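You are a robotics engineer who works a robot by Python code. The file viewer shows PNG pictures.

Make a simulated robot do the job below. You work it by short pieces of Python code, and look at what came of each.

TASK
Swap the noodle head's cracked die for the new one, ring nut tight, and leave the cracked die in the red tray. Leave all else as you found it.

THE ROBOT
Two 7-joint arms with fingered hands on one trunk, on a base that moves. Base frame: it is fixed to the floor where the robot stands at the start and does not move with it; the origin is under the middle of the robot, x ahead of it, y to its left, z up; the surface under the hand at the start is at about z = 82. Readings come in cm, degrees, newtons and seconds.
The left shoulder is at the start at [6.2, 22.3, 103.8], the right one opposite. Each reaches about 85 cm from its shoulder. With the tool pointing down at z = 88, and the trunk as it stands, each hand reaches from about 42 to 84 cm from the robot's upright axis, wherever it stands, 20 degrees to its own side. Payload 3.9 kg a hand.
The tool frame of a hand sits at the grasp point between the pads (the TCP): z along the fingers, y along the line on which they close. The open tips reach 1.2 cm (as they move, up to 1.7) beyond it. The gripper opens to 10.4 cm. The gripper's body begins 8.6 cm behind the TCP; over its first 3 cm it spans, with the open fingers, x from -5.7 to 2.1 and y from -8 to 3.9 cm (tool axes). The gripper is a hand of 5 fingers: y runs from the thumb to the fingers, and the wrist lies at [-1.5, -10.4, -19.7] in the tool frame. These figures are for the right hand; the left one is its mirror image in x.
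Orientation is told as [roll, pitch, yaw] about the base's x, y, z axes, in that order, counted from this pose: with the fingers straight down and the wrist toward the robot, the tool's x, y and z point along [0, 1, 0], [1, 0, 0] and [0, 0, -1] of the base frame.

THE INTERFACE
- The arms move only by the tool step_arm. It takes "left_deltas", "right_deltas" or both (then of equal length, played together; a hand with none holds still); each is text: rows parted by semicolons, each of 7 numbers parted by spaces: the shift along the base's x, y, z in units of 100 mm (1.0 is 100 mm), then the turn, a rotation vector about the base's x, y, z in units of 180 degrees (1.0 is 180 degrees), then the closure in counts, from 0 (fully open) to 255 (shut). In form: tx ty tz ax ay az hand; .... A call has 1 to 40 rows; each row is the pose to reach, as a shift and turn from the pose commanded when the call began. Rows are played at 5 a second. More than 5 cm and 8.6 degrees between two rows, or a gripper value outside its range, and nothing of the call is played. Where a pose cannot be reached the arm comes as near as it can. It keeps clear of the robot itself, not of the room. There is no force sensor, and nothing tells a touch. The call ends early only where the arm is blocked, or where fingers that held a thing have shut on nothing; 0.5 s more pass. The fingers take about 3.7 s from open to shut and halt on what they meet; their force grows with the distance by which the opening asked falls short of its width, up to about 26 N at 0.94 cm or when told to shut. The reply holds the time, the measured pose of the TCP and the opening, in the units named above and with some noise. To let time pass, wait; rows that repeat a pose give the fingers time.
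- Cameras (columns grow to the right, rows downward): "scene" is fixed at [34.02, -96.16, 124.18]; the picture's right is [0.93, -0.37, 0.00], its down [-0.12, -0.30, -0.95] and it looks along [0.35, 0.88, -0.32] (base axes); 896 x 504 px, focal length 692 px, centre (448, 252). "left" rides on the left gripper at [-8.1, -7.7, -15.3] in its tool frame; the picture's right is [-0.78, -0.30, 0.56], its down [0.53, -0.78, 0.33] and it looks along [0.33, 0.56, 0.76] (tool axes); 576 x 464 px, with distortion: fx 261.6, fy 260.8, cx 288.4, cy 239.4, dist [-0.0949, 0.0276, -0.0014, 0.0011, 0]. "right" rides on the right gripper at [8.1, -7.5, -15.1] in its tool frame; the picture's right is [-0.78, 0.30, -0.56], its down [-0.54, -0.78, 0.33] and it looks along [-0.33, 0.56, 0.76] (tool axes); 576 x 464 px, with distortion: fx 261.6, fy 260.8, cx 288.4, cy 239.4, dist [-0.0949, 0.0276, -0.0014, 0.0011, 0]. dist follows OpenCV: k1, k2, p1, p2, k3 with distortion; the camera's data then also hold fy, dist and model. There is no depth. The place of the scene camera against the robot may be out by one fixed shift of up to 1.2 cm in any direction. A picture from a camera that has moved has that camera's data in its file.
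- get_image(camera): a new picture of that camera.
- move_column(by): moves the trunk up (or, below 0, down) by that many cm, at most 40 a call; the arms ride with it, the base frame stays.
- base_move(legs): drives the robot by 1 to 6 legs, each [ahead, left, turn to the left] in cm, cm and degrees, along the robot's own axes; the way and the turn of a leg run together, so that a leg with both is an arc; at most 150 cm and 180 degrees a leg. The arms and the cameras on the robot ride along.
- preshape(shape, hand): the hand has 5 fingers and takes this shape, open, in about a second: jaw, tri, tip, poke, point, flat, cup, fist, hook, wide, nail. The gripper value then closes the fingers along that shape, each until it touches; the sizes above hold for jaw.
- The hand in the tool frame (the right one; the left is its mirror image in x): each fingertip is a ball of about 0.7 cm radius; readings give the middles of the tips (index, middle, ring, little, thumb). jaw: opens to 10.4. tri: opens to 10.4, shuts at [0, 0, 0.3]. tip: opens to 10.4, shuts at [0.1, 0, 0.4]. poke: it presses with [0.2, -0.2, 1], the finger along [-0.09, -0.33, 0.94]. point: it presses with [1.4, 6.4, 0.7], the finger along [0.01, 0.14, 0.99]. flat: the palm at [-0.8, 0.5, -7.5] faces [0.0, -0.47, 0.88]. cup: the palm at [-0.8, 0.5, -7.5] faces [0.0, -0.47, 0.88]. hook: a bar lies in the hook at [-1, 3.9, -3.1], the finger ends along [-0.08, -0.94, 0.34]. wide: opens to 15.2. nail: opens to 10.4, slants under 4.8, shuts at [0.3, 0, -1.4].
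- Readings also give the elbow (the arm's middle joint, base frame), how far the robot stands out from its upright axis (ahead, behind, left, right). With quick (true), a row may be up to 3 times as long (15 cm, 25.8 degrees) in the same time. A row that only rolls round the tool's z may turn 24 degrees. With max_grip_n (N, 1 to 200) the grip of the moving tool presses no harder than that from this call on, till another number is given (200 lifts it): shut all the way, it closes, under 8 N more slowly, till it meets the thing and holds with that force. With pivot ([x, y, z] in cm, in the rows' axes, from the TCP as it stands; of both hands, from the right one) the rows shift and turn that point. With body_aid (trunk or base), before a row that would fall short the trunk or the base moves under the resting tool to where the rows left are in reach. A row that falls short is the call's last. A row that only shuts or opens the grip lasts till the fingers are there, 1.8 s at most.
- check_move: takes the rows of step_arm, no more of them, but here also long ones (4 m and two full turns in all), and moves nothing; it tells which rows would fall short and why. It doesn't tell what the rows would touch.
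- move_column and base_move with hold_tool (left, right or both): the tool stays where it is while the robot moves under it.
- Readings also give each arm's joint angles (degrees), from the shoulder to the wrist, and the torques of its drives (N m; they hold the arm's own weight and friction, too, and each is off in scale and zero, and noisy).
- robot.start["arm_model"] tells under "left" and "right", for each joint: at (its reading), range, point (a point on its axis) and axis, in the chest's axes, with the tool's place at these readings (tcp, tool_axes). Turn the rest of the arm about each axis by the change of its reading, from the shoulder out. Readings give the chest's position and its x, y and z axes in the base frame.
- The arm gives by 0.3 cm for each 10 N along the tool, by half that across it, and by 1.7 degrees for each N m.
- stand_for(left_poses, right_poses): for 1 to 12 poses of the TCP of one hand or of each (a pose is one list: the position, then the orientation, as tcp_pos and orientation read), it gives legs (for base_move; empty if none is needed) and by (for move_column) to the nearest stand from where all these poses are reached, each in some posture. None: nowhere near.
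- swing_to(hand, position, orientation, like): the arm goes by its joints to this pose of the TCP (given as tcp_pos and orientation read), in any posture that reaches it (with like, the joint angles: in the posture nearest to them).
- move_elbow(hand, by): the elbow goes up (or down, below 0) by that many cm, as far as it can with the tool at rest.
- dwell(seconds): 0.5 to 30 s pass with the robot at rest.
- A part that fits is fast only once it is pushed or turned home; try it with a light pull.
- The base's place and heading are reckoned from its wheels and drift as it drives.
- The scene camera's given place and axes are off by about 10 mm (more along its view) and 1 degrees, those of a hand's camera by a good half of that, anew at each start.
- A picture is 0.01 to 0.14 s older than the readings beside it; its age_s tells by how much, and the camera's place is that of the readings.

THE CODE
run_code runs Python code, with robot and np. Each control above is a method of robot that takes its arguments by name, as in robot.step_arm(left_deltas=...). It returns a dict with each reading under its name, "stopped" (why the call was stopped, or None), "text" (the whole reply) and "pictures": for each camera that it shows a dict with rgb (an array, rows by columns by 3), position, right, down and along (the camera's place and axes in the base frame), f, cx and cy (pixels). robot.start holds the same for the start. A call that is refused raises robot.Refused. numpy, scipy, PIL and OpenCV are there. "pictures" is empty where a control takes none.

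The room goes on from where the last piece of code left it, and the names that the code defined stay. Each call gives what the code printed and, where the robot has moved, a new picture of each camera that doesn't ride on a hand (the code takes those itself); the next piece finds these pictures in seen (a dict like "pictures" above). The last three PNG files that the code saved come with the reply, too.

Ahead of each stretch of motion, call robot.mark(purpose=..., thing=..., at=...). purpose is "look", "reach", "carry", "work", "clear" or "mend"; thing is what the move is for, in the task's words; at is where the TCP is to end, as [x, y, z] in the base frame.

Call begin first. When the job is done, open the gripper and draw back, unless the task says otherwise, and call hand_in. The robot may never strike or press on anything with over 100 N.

Request:
begin()

```text
The code runs in /workdir/runs/start0.
time: 0.0
left_tcp_pos: [47.43, 23.89, 110.29]
left_orientation: [0.0, 0.1, -0.1]
left_finger_gap: 10.37
left_shape: jaw
left_fingertips: [[-0.61, 5.75, 0.22], [1.09, 5.88, 0.45], [2.86, 6.06, 0.04], [4.37, 5.75, -1.94], [-0.02, -5.84, 0.19]]
left_joint angles: [109.3, 47.3, -47.1, 107.9, 77.2, -115.3, 50.6]
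left_joint torques: [11.89, -0.86, 4.82, -1.0, -0.56, 0.47, 0.04]
left_elbow: [29.22, 45.24, 108.62]
right_tcp_pos: [46.33, -10.63, 110.77]
right_orientation: [0.0, 0.2, 0.0]
right_finger_gap: 10.36
right_shape: jaw
right_fingertips: [[0.53, 5.82, 0.3], [-1.14, 5.94, 0.38], [-2.74, 5.87, 0.02], [-4.3, 5.64, -1.88], [-0.03, -5.96, 0.2]]
right_joint angles: [118.1, 30.0, -58.0, 106.1, -101.3, 115.1, -111.2]
right_joint torques: [13.02, -0.28, 5.3, -2.52, -0.67, -0.28, -0.04]
right_elbow: [33.56, -37.55, 113.51]
trunk travel left (down, up): [-16.4, 22.7]
robot x, y, heading: [-0.01, -0.23, -0.2]
stands out: [55.0, 42.7, 53.4, 44.6]
chest position: [2.5, 0.03, 104.43]
chest axes: [[0.9827, -0.0001, -0.1853], [0.0, 1.0, -0.0006], [0.1853, 0.0006, 0.9827]]
at 0 s; pictures: scene
```

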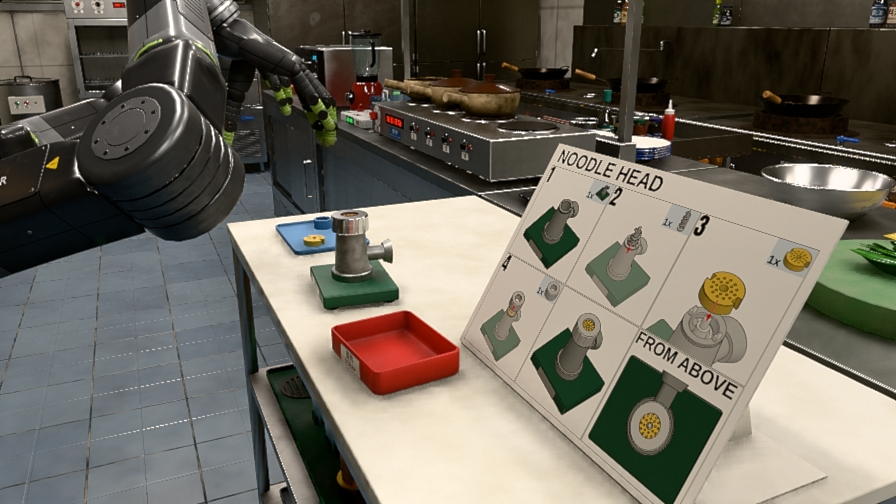

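```python
from PIL import Image
import cv2
print(robot.start.keys())
print(robot.start["arm_model"])
P={}
for c in ["scene","left","right"]:
    r=robot.get_image(camera=c)
    P[c]=r["pictures"][c]
    print({k:v for k,v in P[c].items() if k!='rgb'})
im=Image.fromarray(P["scene"]["rgb"])
im.crop((440,130,860,504)).resize((1260,1122),Image.LANCZOS).save("a.png")
im.crop((260,190,480,400)).resize((1100,1050),Image.LANCZOS).save("b.png")
Image.fromarray(np.hstack([P["left"]["rgb"],P["right"]["rgb"]])).resize((1728,696),Image.LANCZOS).save("c.png")
```

```text
dict_keys(['stopped', 'text', 'time', 'left_tcp_pos', 'left_orientation', 'left_finger_gap', 'left_shape', 'left_fingertips', 'left_joint angles', 'left_joint torques', 'left_elbow', 'right_tcp_pos', 'right_orientation', 'right_finger_gap', 'right_shape', 'right_fingertips', 'right_joint angles', 'right_joint torques', 'right_elbow', 'trunk travel left (down, up)', 'robot x, y, heading', 'stands out', 'chest position', 'chest axes', 'pictures', 'arm_model'])
{'left': {'at': [109.31, 47.26, -47.08, 107.93, 77.21, -115.27, 50.62], 'range': [[-66.0, 170.0], [-23.0, 147.0], [-147.0, 147.0], [2.0, 144.0], [-164.0, 164.0], [-115.0, 115.0], [-172.0, 172.0]], 'point': [[3.77, 15.29, 0.04], [3.77, 22.24, 0.05], [10.06, 29.46, 2.27], [25.3, 45.31, 9.1], [27.36, 39.63, 16.92], [28.8, 25.25, 31.54], [32.88, 25.25, 27.84]], 'axis': [[0.0001, -1.0, -0.0006], [-0.3327, -0.0006, 0.943], [-0.6399, -0.7344, -0.2262], [0.7153, -0.4618, -0.5245], [-0.07, 0.6994, -0.7113], [-0.5197, -0.6342, -0.5724], [-0.7401, -0.0005, 0.6725]], 'slides': [False, False, False, False, False, False, False], 'tcp': [42.74, 23.76, 14.11], 'tool_axes': [[-0.0002, 1.0, 0.0006], [0.9825, 0.0001, 0.1863], [0.1863, 0.0006, -0.9825]]}, 'right': {'at': [118.11, 30.02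, -58.03, 106.11, -101.35, 115.05, -111.21], 'range': [[-66.0, 170.0], [-23.0, 147.0], [-147.0, 147.0], [2.0, 144.0], [-164.0, 164.0], [-115.0, 115.0], [-172.0, 172.0]], 'point': [[3.78, -15.42, 0.02], [3.78, -22.37, 0.02], [11.27, -27.29, 4.04], [29.02, -37.3, 14.76], [29.65, -29.68, 21.03], [27.74, -12.33, 31.89], [31.81, -12.32, 28.19]], 'axis': [[0.0001, -1.0, -0.0006], [0.473, 0.0006, -0.8811], [0.7629, -0.5005, 0.4092], [-0.6346, -0.4589, 0.6218], [-0.093, 0.8441, 0.528], [-0.6273, 0.3621, -0.6894], [0.7398, 0.0007, -0.6728]], 'slides': [False, False, False, False, False, False, False], 'tcp': [41.67, -10.81, 14.45], 'tool_axes': [[-0.0003, 1.0, 0.0007], [0.9826, 0.0002, 0.1859], [0.1859, 0.0008, -0.9826]]}}
{'position': array([ 34.02, -96.16, 124.18]), 'right': array([ 0.9286, -0.3711,  0.    ]), 'down': array([-0.1189, -0.2976, -0.9472]), 'along': array([ 0.3515,  0.8796, -0.3205]), 'f': 692.4, 'cx': 448.0, 'cy': 252.0, 'age_s': 0.059}
{'position': array([ 39.75,  15.72, 125.48]), 'right': array([-0.2958, -0.7771, -0.5556]), 'down': array([-0.7775,  0.5337, -0.3325]), 'along': array([ 0.5549,  0.3336, -0.762 ]), 'f': 261.6, 'cx': 288.4, 'cy': 239.4, 'fy': 260.8, 'dist': array([-0.0949,  0.0276, -0.0014,  0.0011,  0.    ]), 'model': 'radial', 'age_s': 0.054}
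{'position': array([ 38.81,  -2.64, 126.09]), 'right': array([ 0.2978, -0.7754,  0.5569]), 'down': array([-0.7776, -0.5354, -0.3296]), 'along': array([ 0.5537, -0.3349, -0.7624]), 'f': 261.6, 'cx': 288.4, 'cy': 239.4, 'fy': 260.8, 'dist': array([-0.0949,  0.0276, -0.0014,  0.0011,  0.    ]), 'model': 'radial', 'age_s': 0.056}
at 0 s; pictures: a.png, b.png, c.png
```

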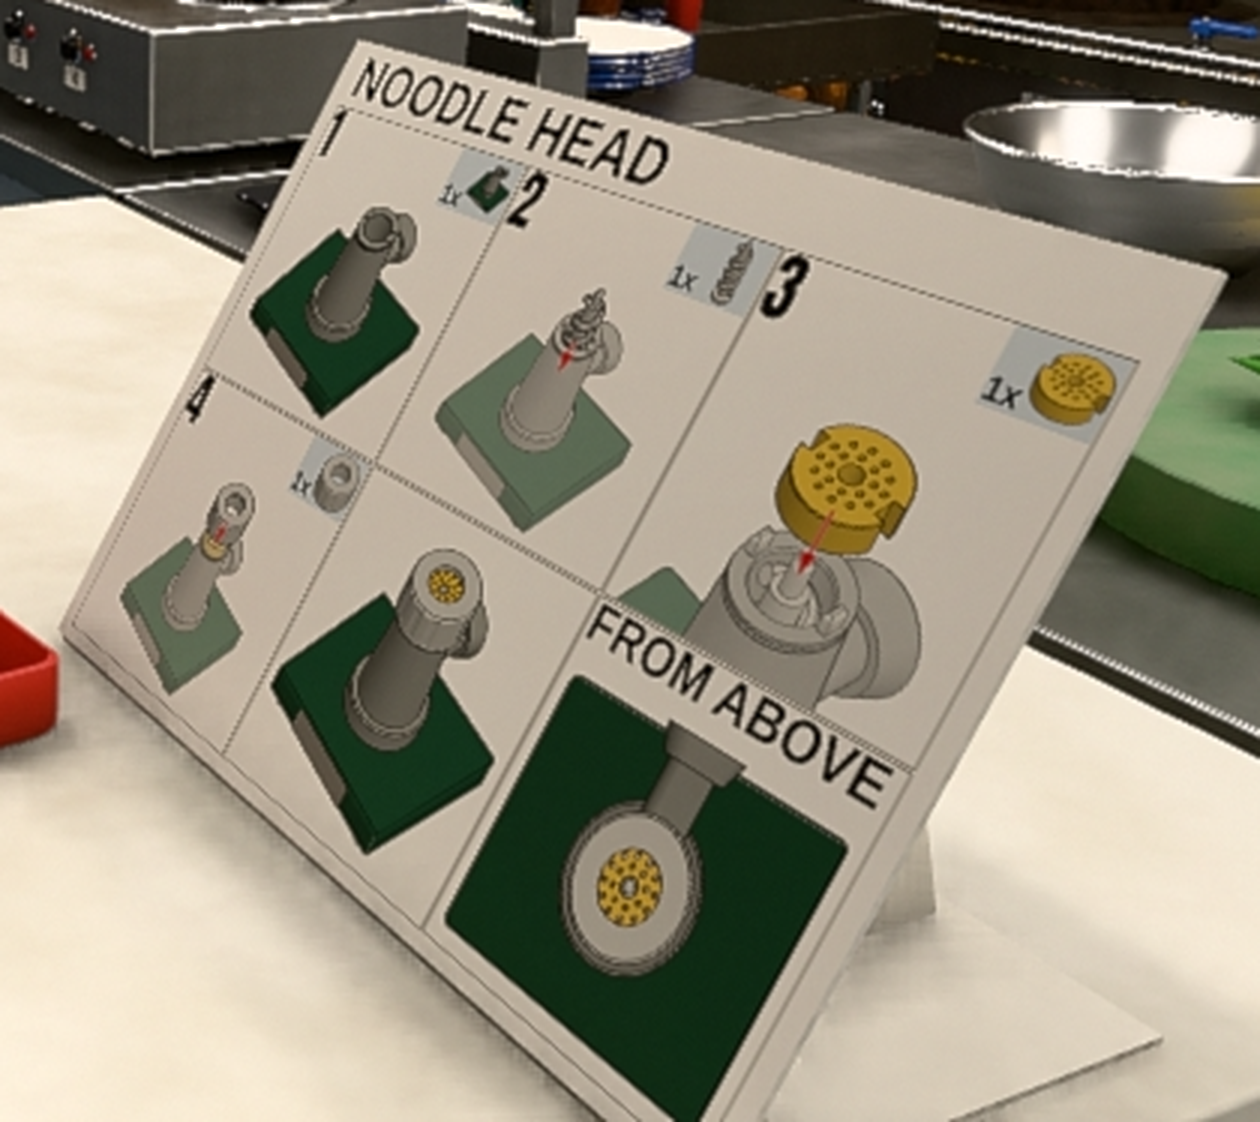

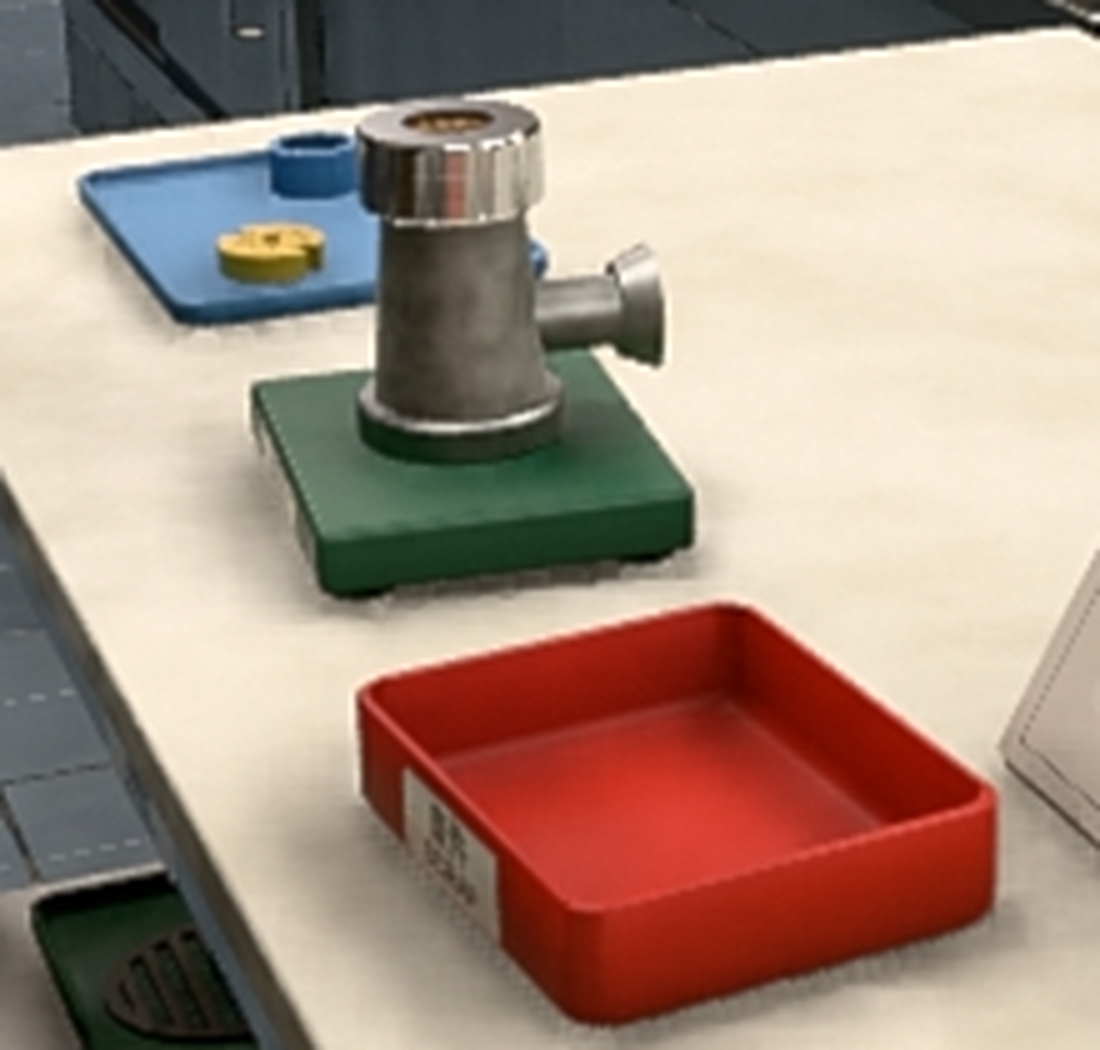

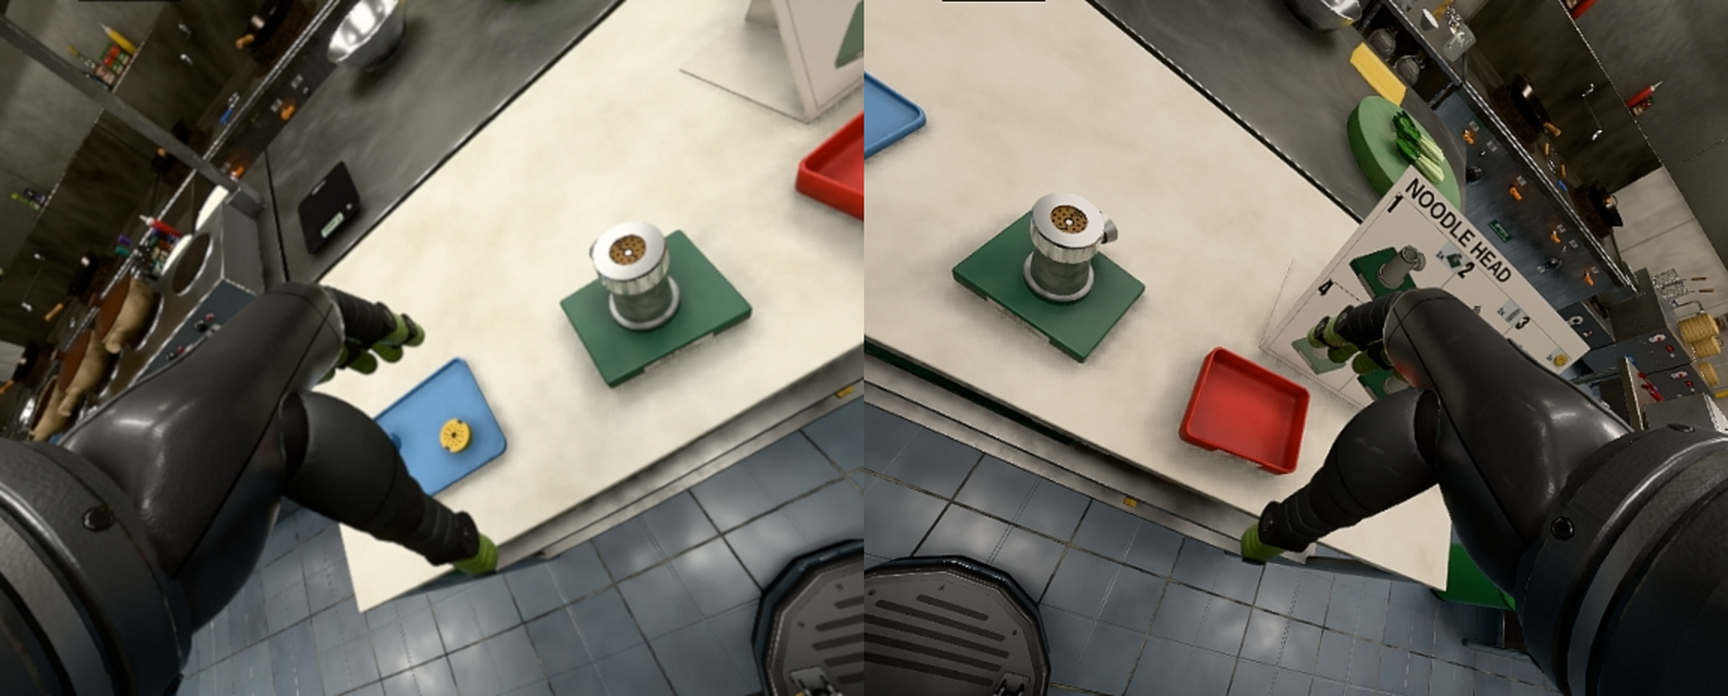

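```python
from scipy.spatial.transform import Rotation as Rot
from PIL import ImageDraw
def grab(c,n=4):
    ims=[]
    for i in range(n):
        r=robot.get_image(camera=c); p=r["pictures"][c]; ims.append(p)
    q=dict(ims[-1])
    q["rgb"]=np.clip(np.mean([p["rgb"].astype(float) for p in ims],0)+.5,0,255).astype(np.uint8)
    for k in ["position","right","down","along"]:
        q[k]=np.mean([p[k] for p in ims],0)
    return q
def ray(p,u,v):
    if 'dist' in p:
        K=np.array([[p['f'],0,p['cx']],[0,p['fy'],p['cy']],[0,0,1]])
        x,y=cv2.undistortPointsIter(np.array([[[u,v]]],float),K,np.array(p['dist'],float),None,None,(3,100,1e-9))[0,0]
    else:
        x,y=(u-p['cx'])/p['f'],(v-p['cy'])/p['f']
    d=x*np.array(p['right'])+y*np.array(p['down'])+np.array(p['along'])
    return np.array(p['position']),d/np.linalg.norm(d)
def onz(p,u,v,z):
    o,d=ray(p,u,v); return o+d*(z-o[2])/d[2]
def proj(p,X):
    X=np.atleast_2d(X)-np.array(p['position'])
    x=X@p['right']/(X@p['along']); y=X@p['down']/(X@p['along'])
    if 'dist' in p:
        k1,k2,p1,p2,k3=p['dist']; r2=x*x+y*y; s=1+k1*r2+k2*r2*r2
        x,y=x*s+2*p1*x*y+p2*(r2+2*x*x), y*s+p1*(r2+2*y*y)+2*p2*x*y
        return np.stack([p['f']*x+p['cx'],p['fy']*y+p['cy']],1)
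    return np.stack([p['f']*x+p['cx'],p['f']*y+p['cy']],1)
def tri(obs):
    A=np.zeros((3,3));b=np.zeros(3);rs=[]
    for p,u,v in obs:
        o,d=ray(p,u,v);M=np.eye(3)-np.outer(d,d);A+=M;b+=M@o;rs.append((o,M))
    X=np.linalg.solve(A,b)
    return X,[np.linalg.norm(M@(X-o)) for o,M in rs]
def zoom(p,box,s,name,pts=None,grid=10,lines=None):
    im=Image.fromarray(p["rgb"]).crop(box).resize(((box[2]-box[0])*s,(box[3]-box[1])*s),Image.BICUBIC)
    d=ImageDraw.Draw(im)
    if grid:
        for u in range(-(-box[0]//grid)*grid,box[2],grid):
            x=(u+.5-box[0])*s; d.line([x,0,x,8],fill=(255,0,255)); d.text((x+2,8),str(u),fill=(255,0,255))
        for v in range(-(-box[1]//grid)*grid,box[3],grid):
            y=(v+.5-box[1])*s; d.line([0,y,8,y],fill=(255,0,255)); d.text((10,y-4),str(v),fill=(255,0,255))
    if pts is not None:
        for u,v in pts:
            x=(u+.5-box[0])*s;y=(v+.5-box[1])*s
            d.ellipse([x-1.5,y-1.5,x+1.5,y+1.5],fill=(255,0,0))
    if name: im.save(name)
    return im
P0={c:grab(c,6) for c in ["scene","left","right"]}
zoom(P0["left"],(360,130,520,270),7,"a.png")
zoom(P0["right"],(50,110,210,250),7,"b.png")
zoom(P0["left"],(240,230,350,340),9,"c.png")
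```

```text
at 0 s; pictures: a.png, b.png, c.png
```

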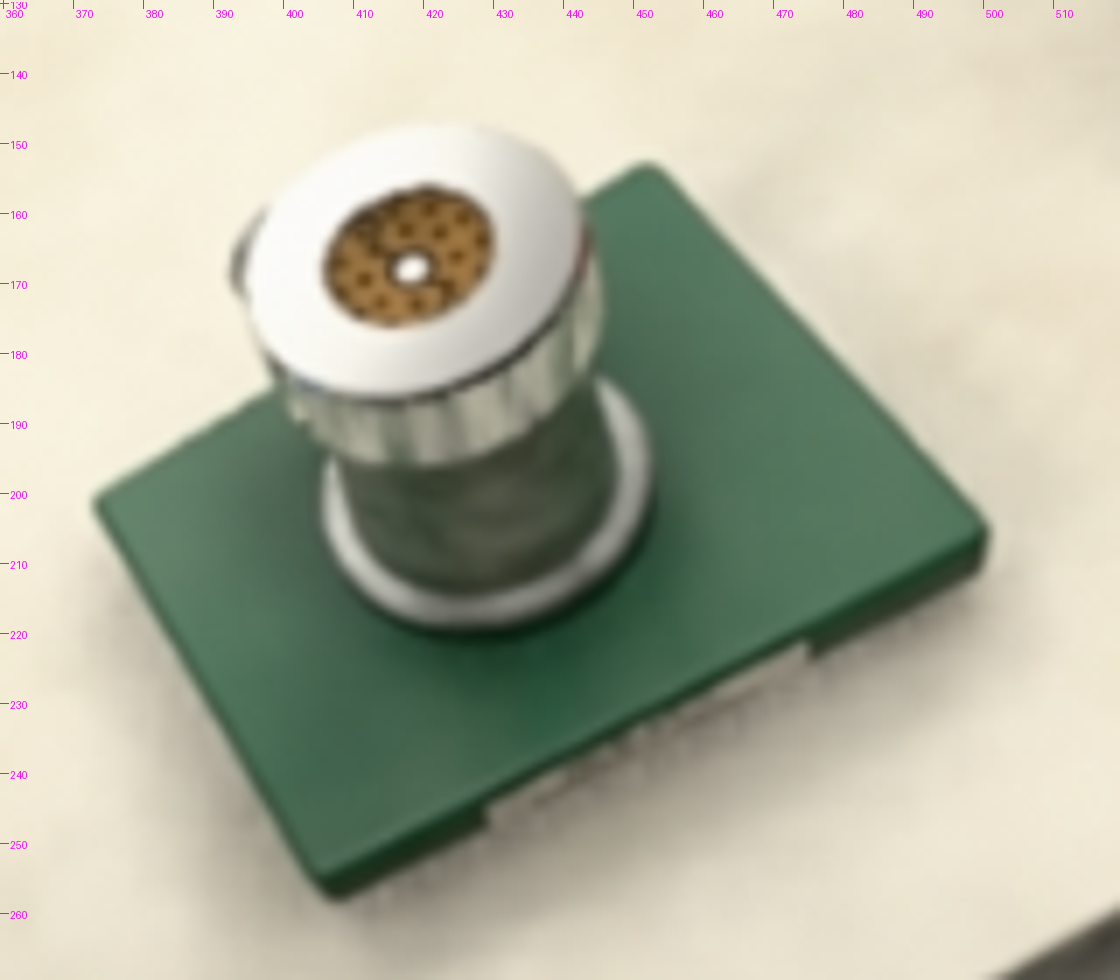

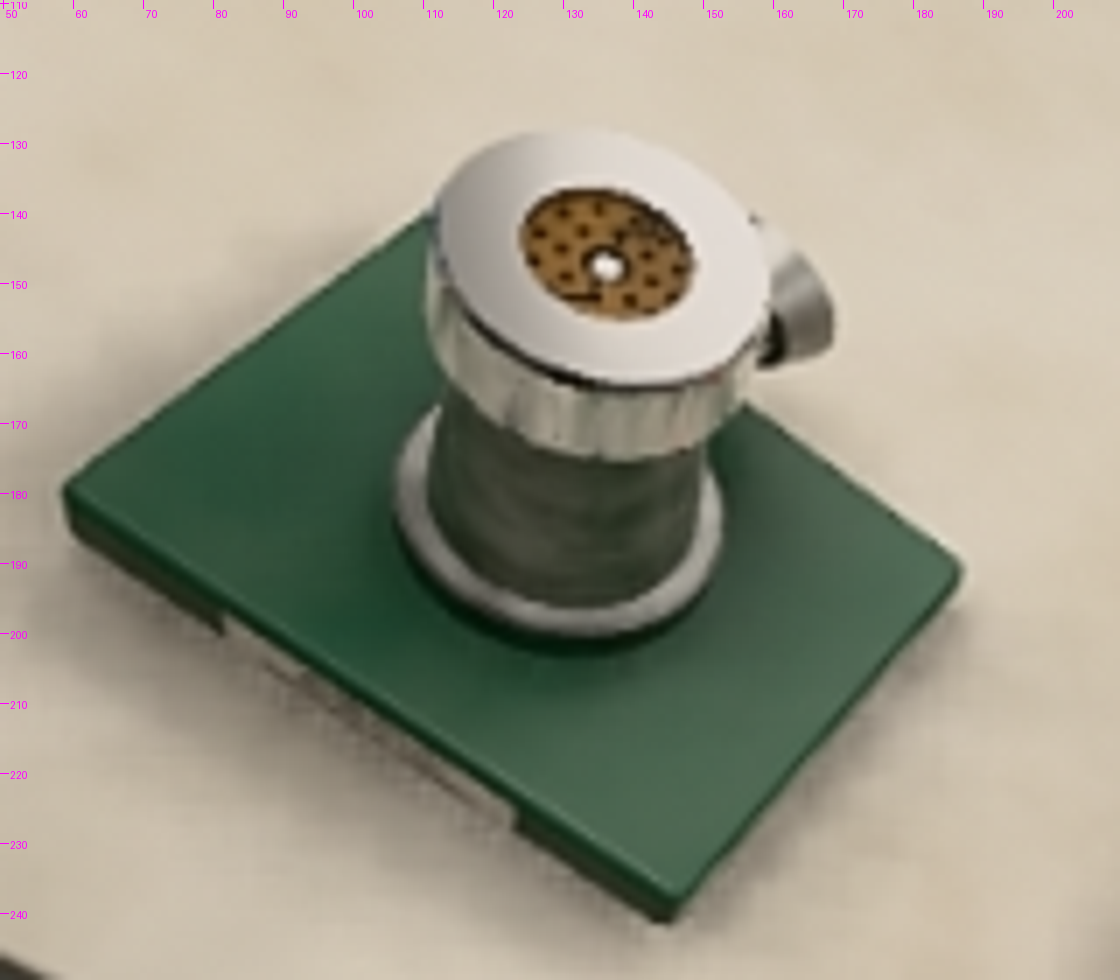

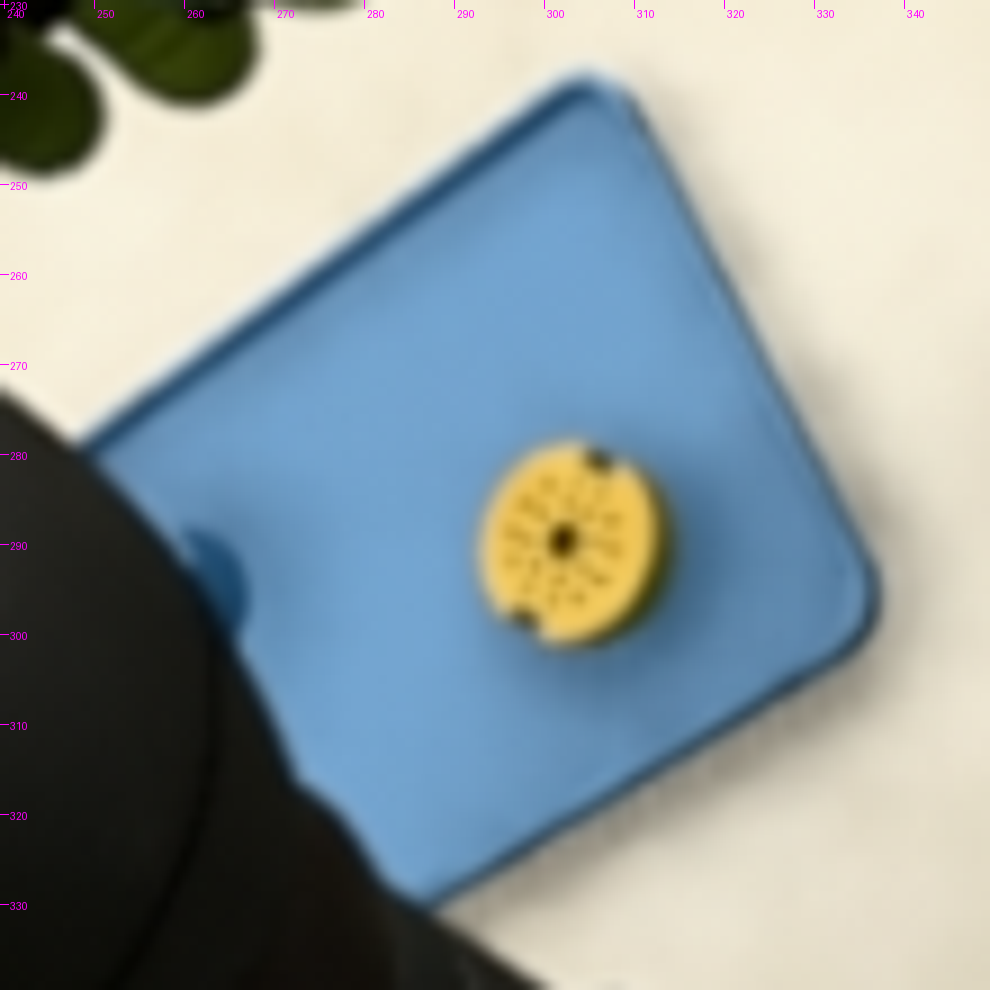

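```python
zoom(P0["scene"],(270,195,410,320),8,"a.png")
zoom(P0["scene"],(640,240,830,380),6,"b.png")
zoom(P0["scene"],(470,170,660,420),5,"c.png")
```

```text
at 0 s; pictures: a.png, b.png, c.png
```

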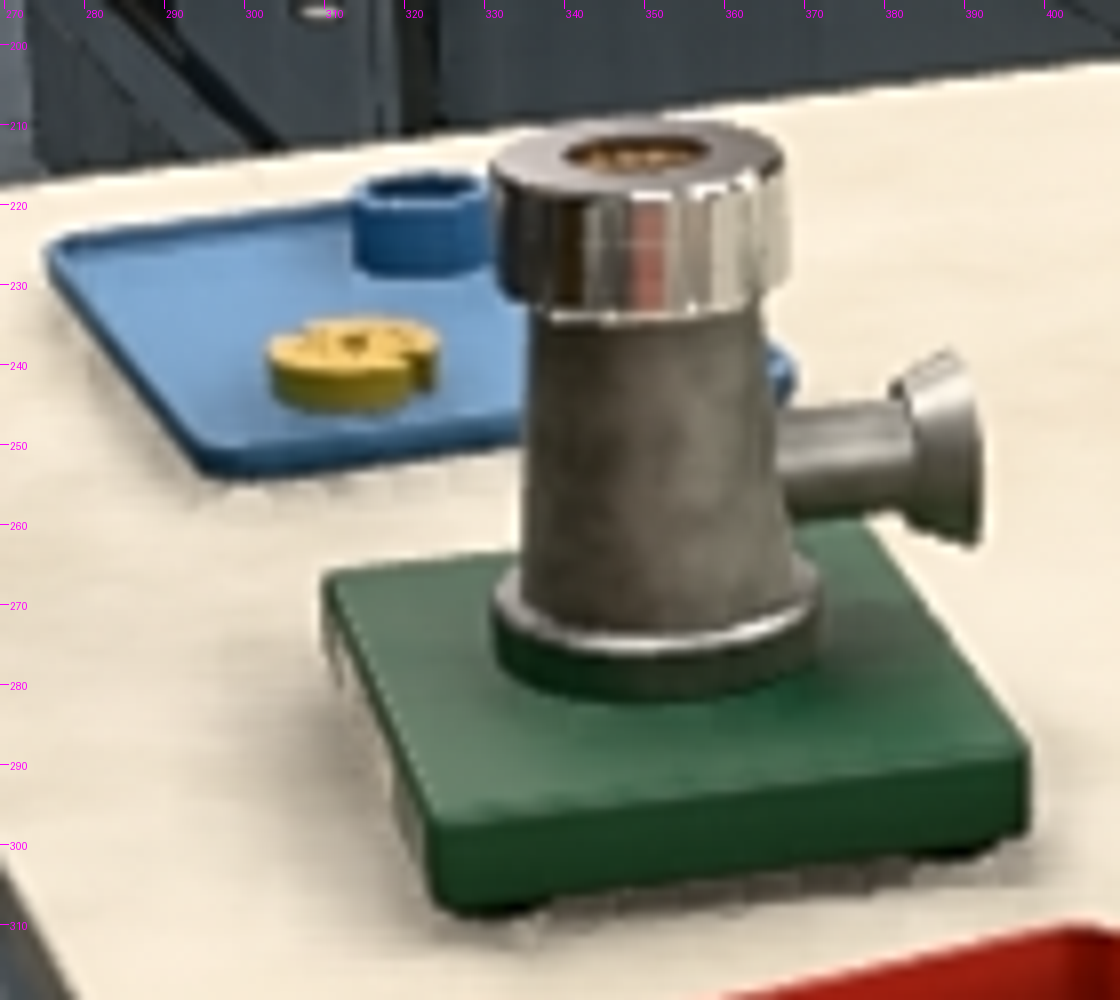

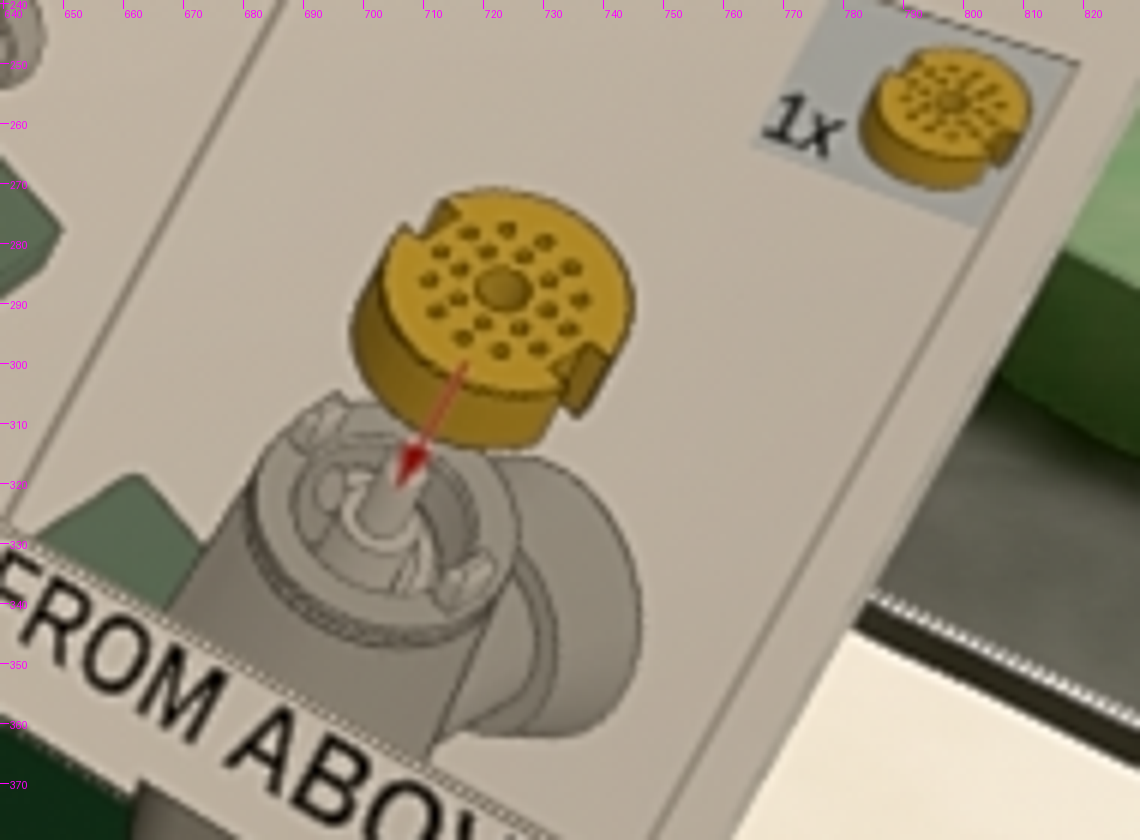

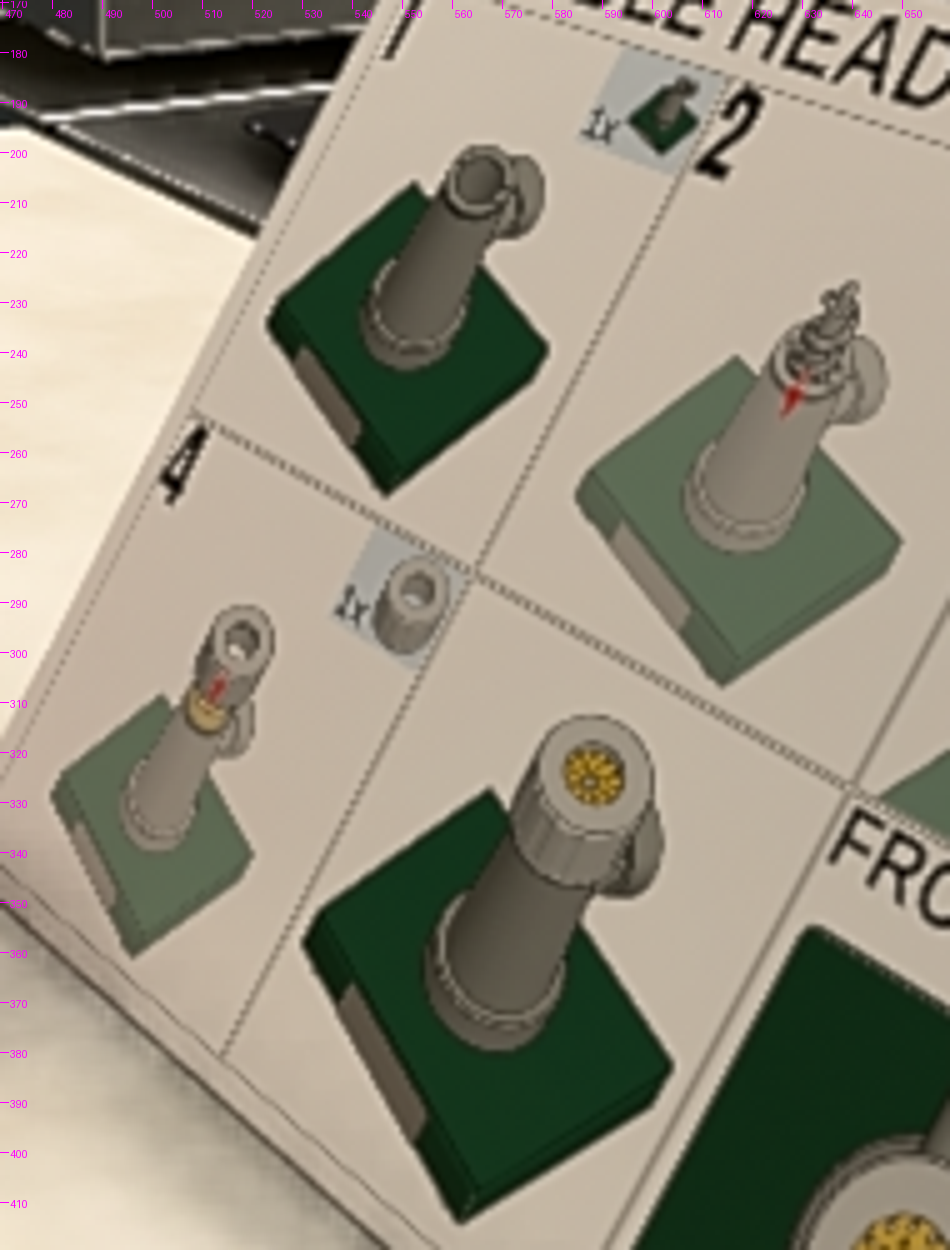

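```python
S,L,R=P0["scene"],P0["left"],P0["right"]
np.set_printoptions(precision=2,suppress=True,linewidth=150)
def T(n,obs):
    X,e=tri(obs);print(n,X,np.round(e,2));return X
T("pin LR",[(L,418.2,167.8),(R,136.0,147.4)])
T("hole LR",[(L,417.8,166.0),(R,136.2,145.7)])
T("hole LRS",[(L,417.8,166.0),(R,136.2,145.7),(S,349.0,213.8)])
T("base FL",[(L,406,255),(R,58.3,179.5)])
T("base FL",[(L,406,255),(R,58.3,179.5),(S,309.5,266)])
T("base FR",[(L,501,205),(R,146,238.5)])
T("base FR",[(L,501,205),(R,146,238.5),(S,324,297.5)])
T("base BR",[(L,452.5,152),(R,187.5,190.5)])
T("base BR",[(L,452.5,152),(R,187.5,190.5),(S,398.5,288)])
T("die",[(L,302,289.5),(S,313.7,237.2)])
for z in [83,83.5,84]: print(z,onz(L,302,289.5,z),onz(L,306,280.7,z),onz(L,297.7,298.3,z), np.linalg.norm(onz(L,292.5,290,z)-onz(L,312.7,289,z)))
zoom(S,(320,300,480,400),7,"a.png")
zoom(R,(200,220,310,330),9,"b.png")
zoom(L,(440,20,576,160),7,"c.png")
```

```text
pin LR [60.84  8.52 93.27] [0. 0.]
hole LR [60.81  8.51 93.72] [0.01 0.01]
hole LRS [59.6   8.49 94.85] [0.51 0.55 0.77]
base FL [55.14 16.15 83.07] [0.16 0.16]
base FL [54.24 15.93 84.19] [0.38 0.68 0.92]
base FR [54.2   1.39 83.48] [0.05 0.05]
base FR [53.55  1.5  84.04] [0.4  0.51 0.85]
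base BR [66.07  0.69 83.39] [0.05 0.05]
base BR [65.1   0.86 84.22] [0.48 0.4  0.76]
die [58.39 35.21 83.22] [0.56 0.56]
83 [59.1  35.39 83.  ] [60.25 33.96 83.  ] [57.97 36.88 83.  ] 4.486841494456029
83.5 [58.87 35.16 83.5 ] [60.01 33.75 83.5 ] [57.76 36.63 83.5 ] 4.43403027159285
84 [58.64 34.93 84.  ] [59.77 33.53 84.  ] [57.54 36.38 84.  ] 4.381219048729664
at 0 s; pictures: a.png, b.png, c.png
```

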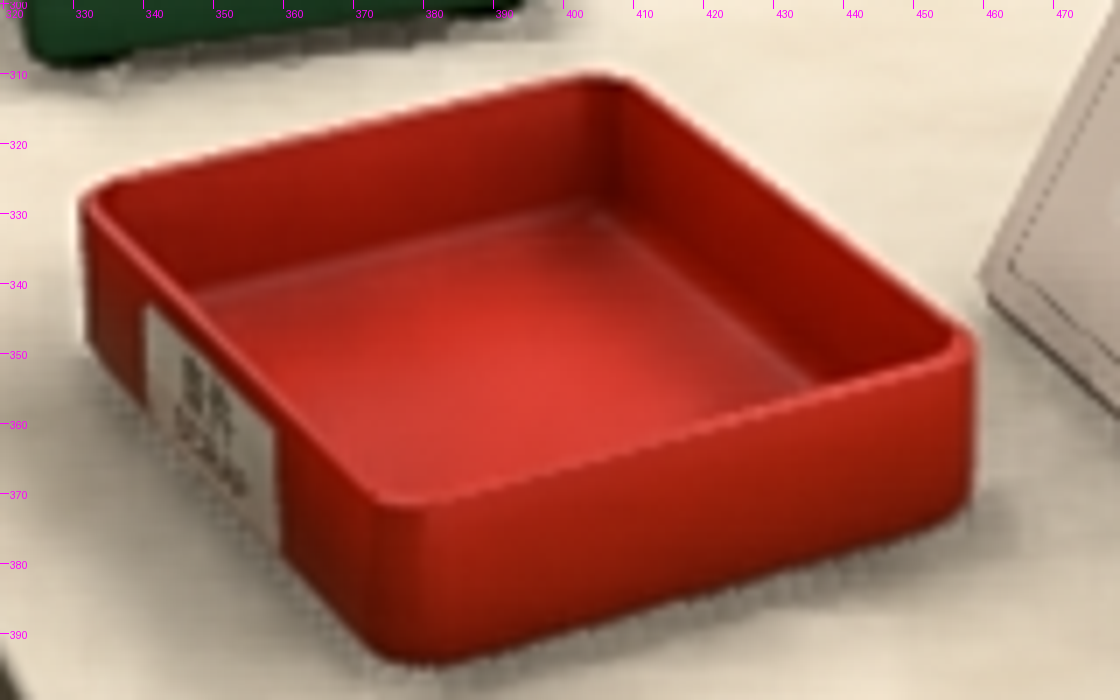

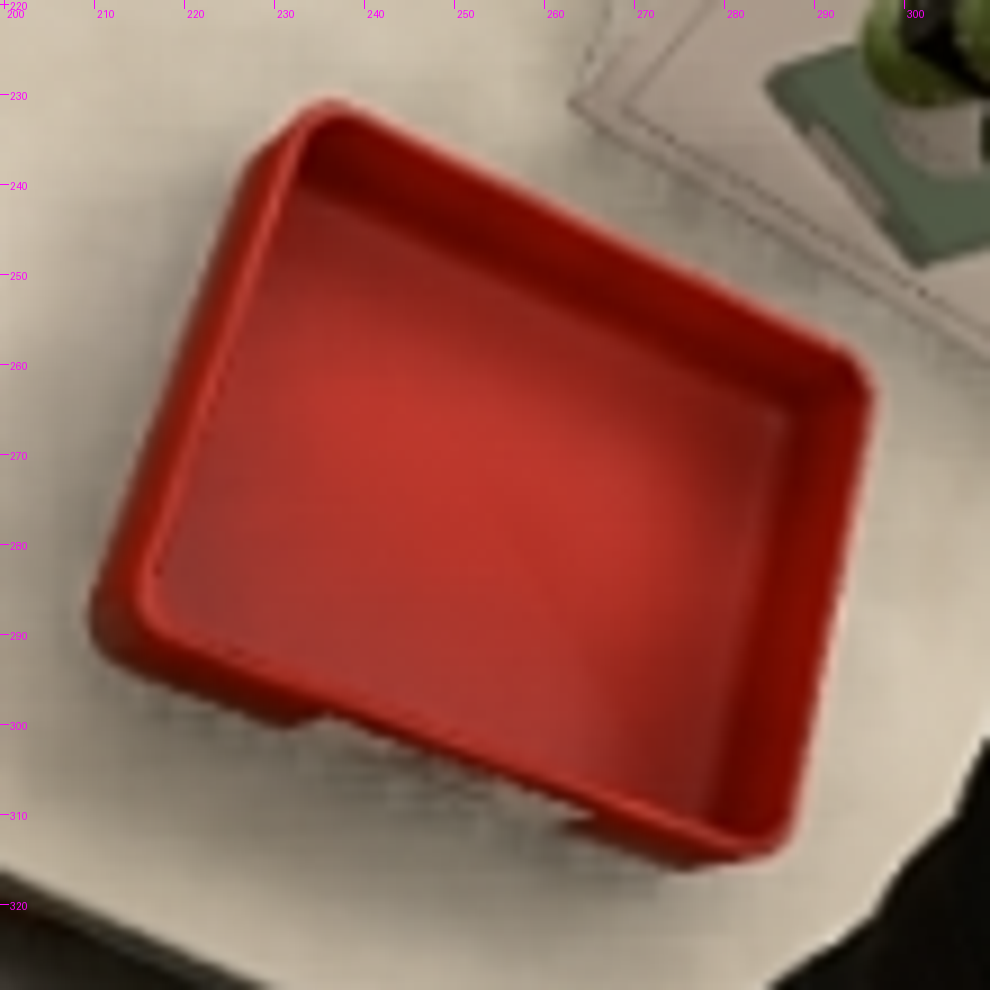

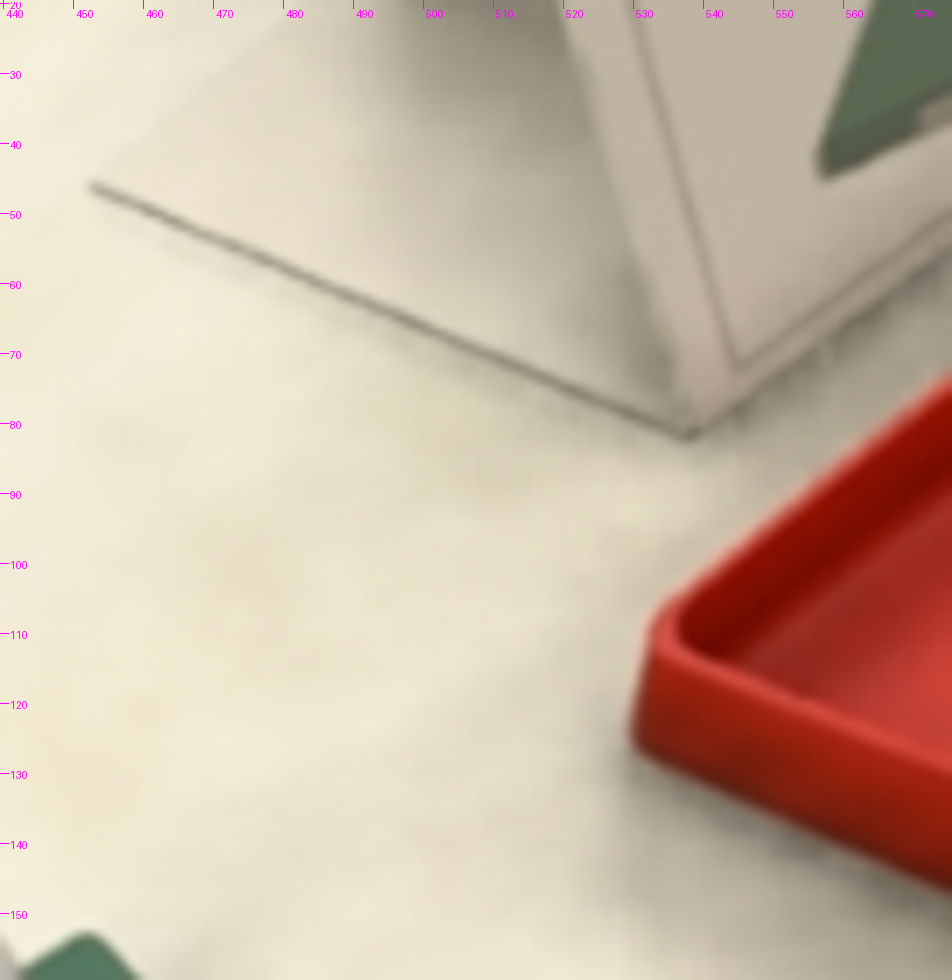

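```python
R0=np.array([[0,1,0],[1,0,0],[0,0,-1]],float).T
def Rtool(o): return Rot.from_euler('xyz',o,degrees=True).as_matrix()@R0
def state(n=4,cam='left'):
    rs=[robot.get_image(camera=cam) for i in range(n)]
    s={}
    for k in rs[0]:
        if k in('pictures','text','stopped'):continue
        try: s[k]=np.mean([np.array(r[k],float) for r in rs],0)
        except Exception: s[k]=rs[-1][k]
    return s
r=robot.get_image(camera='left');print(r.keys());print(r['text'])
```

```text
dict_keys(['stopped', 'text', 'taken', 'pictures'])
taken
at 0 s; pictures: none, as the robot has not moved
```

```python
st=robot.start
def tips(st,h):
    return np.array(st[h+'_tcp_pos'])+np.array(st[h+'_fingertips'])@Rtool(st[h+'_orientation']).T
def ball(p,X,r=0.7,n=24):
    d=X-p['position'];d/=np.linalg.norm(d);a=np.cross(d,[0,0,1.]);a/=np.linalg.norm(a);b=np.cross(d,a)
    t=np.linspace(0,2*np.pi,n,endpoint=False)
    return proj(p,np.vstack([X,X+r*(np.outer(np.cos(t),a)+np.outer(np.sin(t),b))]))
def balls(p,Xs): return np.vstack([ball(p,X) for X in Xs])
zoom(L,(200,190,350,390),5,"a.png",balls(L,tips(st,'left')))
zoom(R,(230,190,380,390),5,"b.png",balls(R,tips(st,'right')))
zoom(S,(210,60,350,160),8,"c.png",balls(S,np.vstack([tips(st,'left'),tips(st,'right')])))
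```

```text
at 0 s; pictures: a.png, b.png, c.png
```

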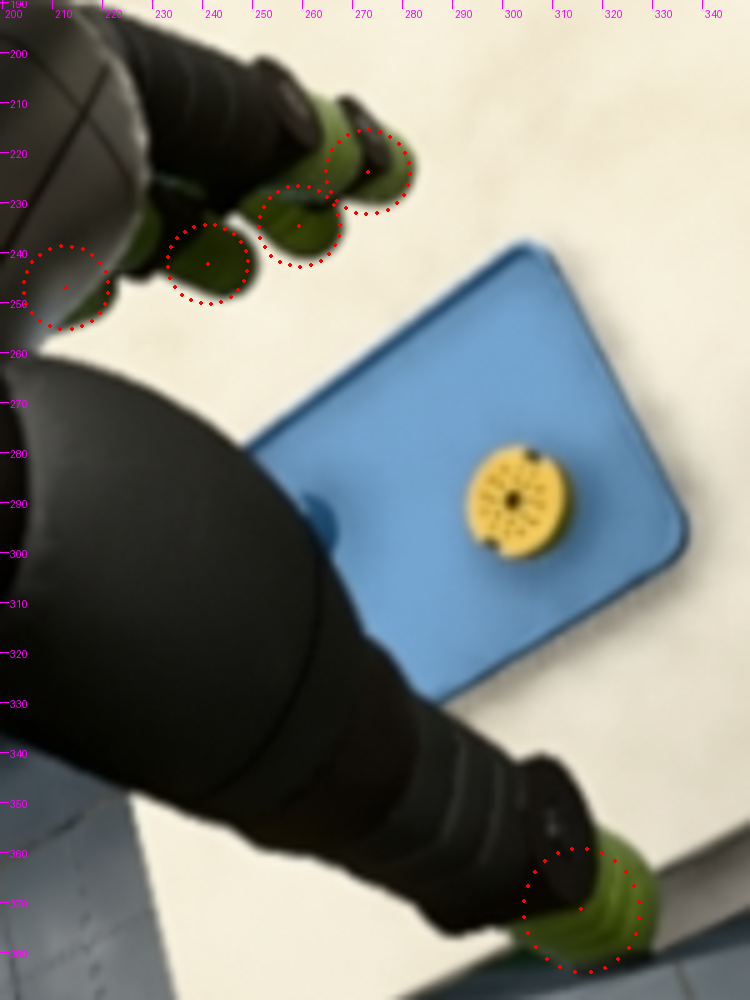

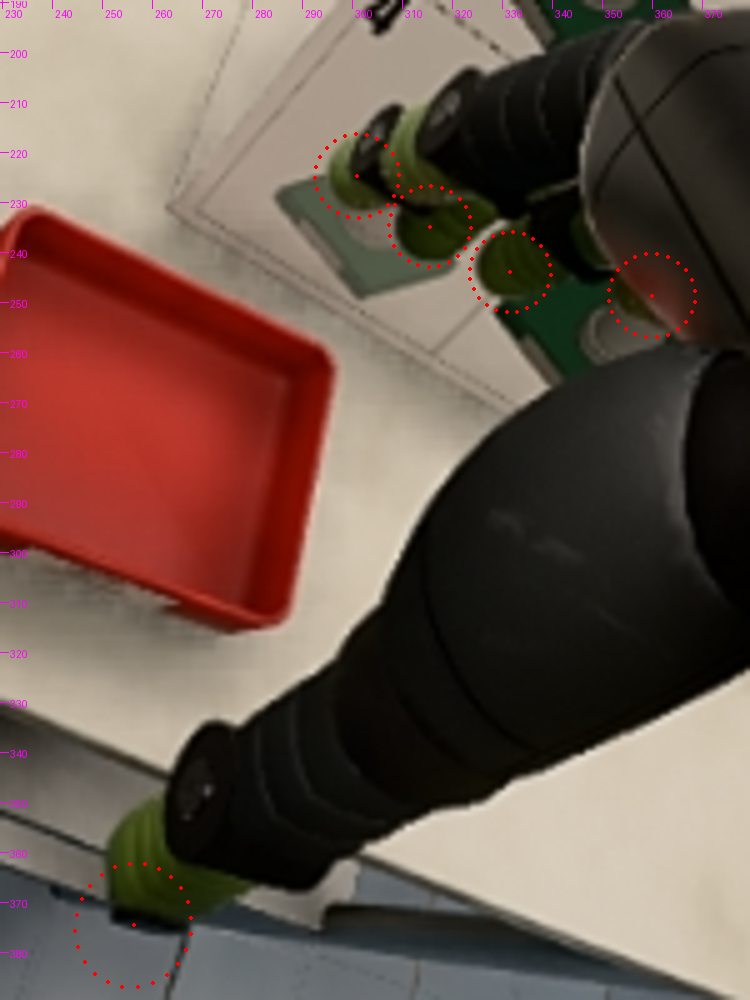

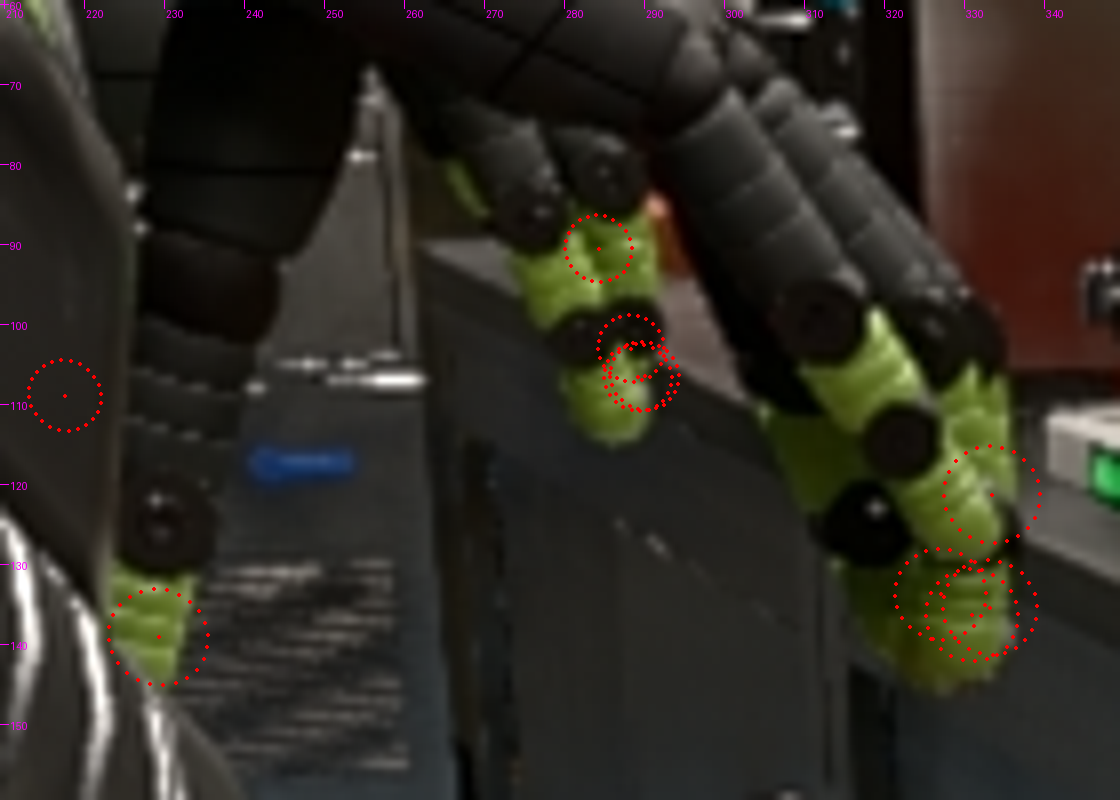

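```python
def fmt(rows): return "; ".join(" ".join(f"{x:.5f}" for x in r[:6])+f" {int(round(r[6]))}" for r in rows)
for h in ['right','left']:
    d=(np.array([60,8.5,94])-np.array(st[h+'_tcp_pos']))/10
    for sg in (1,-1):
        rows=[[*d,0,0,sg*a/180,0] for a in range(0,181,15)]
        r=robot.check_move(**{h+'_deltas':fmt(rows)})
        print(h,sg,r['text'])
print(r.keys())
```

```text
right 1 right hand would fall short: row 5, 6, 7, 8, 9, 10, 11, 12, 13 (row 5: joint 7 at its end (1 is at the shoulder); short by 0.1 cm and 7.0 degrees; no clear posture reaches the last pose from here; it does with the base 20.0 cm ahead and 0.0 to the left; with body_aid the robot looks for a place from which the rows are in reach)
right fingertips at the last pose, as now bent (base frame): [[54.1, 7.8, 93.9], [54.0, 9.5, 93.8], [54.0, 11.2, 94.2], [54.2, 12.7, 96.1], [65.8, 8.4, 94.0]]
right -1 right hand would fall short: row 5, 6, 7, 8, 9, 10, 11, 12, 13 (row 5: joint 2 at its end (1 is at the shoulder); short by 0.0 cm and 4.0 degrees; no clear posture reaches the last pose from here; it does with the base 20.0 cm ahead and 0.0 to the left; with body_aid the robot looks for a place from which the rows are in reach)
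right fingertips at the last pose, as now bent (base frame): [[54.1, 7.8, 93.9], [54.0, 9.5, 93.8], [54.0, 11.2, 94.2], [54.2, 12.7, 96.1], [65.8, 8.4, 94.0]]
left 1 left hand would fall short: row 9, 10, 11, 12, 13 (row 9: joint 3, 6 at its end (1 is at the shoulder); short by 0.1 cm and 5.0 degrees; no clear posture reaches the last pose from here; it does with the base 10.0 cm ahead and 0.0 to the left; it does with the tool turned by [0.0, -30.0, 0.0] degrees about the base axes; with body_aid the robot looks for a place from which the rows are in reach)
left fingertips at the last pose, as now bent (base frame): [[54.0, 9.0, 93.8], [53.9, 7.3, 93.7], [53.8, 5.6, 94.1], [54.1, 4.1, 96.0], [65.7, 8.4, 93.9]]
left -1 left hand would fall short: row 11, 12, 13 (row 11: joint 6 at its end (1 is at the shoulder); short by 0.1 cm and 16.0 degrees; no clear posture reaches the last pose from here; it does with the base 10.0 cm ahead and 0.0 to the left; it does with the tool turned by [0.0, -30.0, 0.0] degrees about the base axes; with body_aid the robot looks for a place from which the rows are in reach)
left fingertips at the last pose, as now bent (base frame): [[54.0, 9.0, 93.8], [53.9, 7.3, 93.7], [53.8, 5.6, 94.1], [54.1, 4.1, 96.0], [65.7, 8.4, 93.9]]
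dict_keys(['stopped', 'text', 'left hand would fall short', 'left fingertips at the last pose, as now bent (base frame)', 'pictures'])
at 0 s; pictures: scene
```

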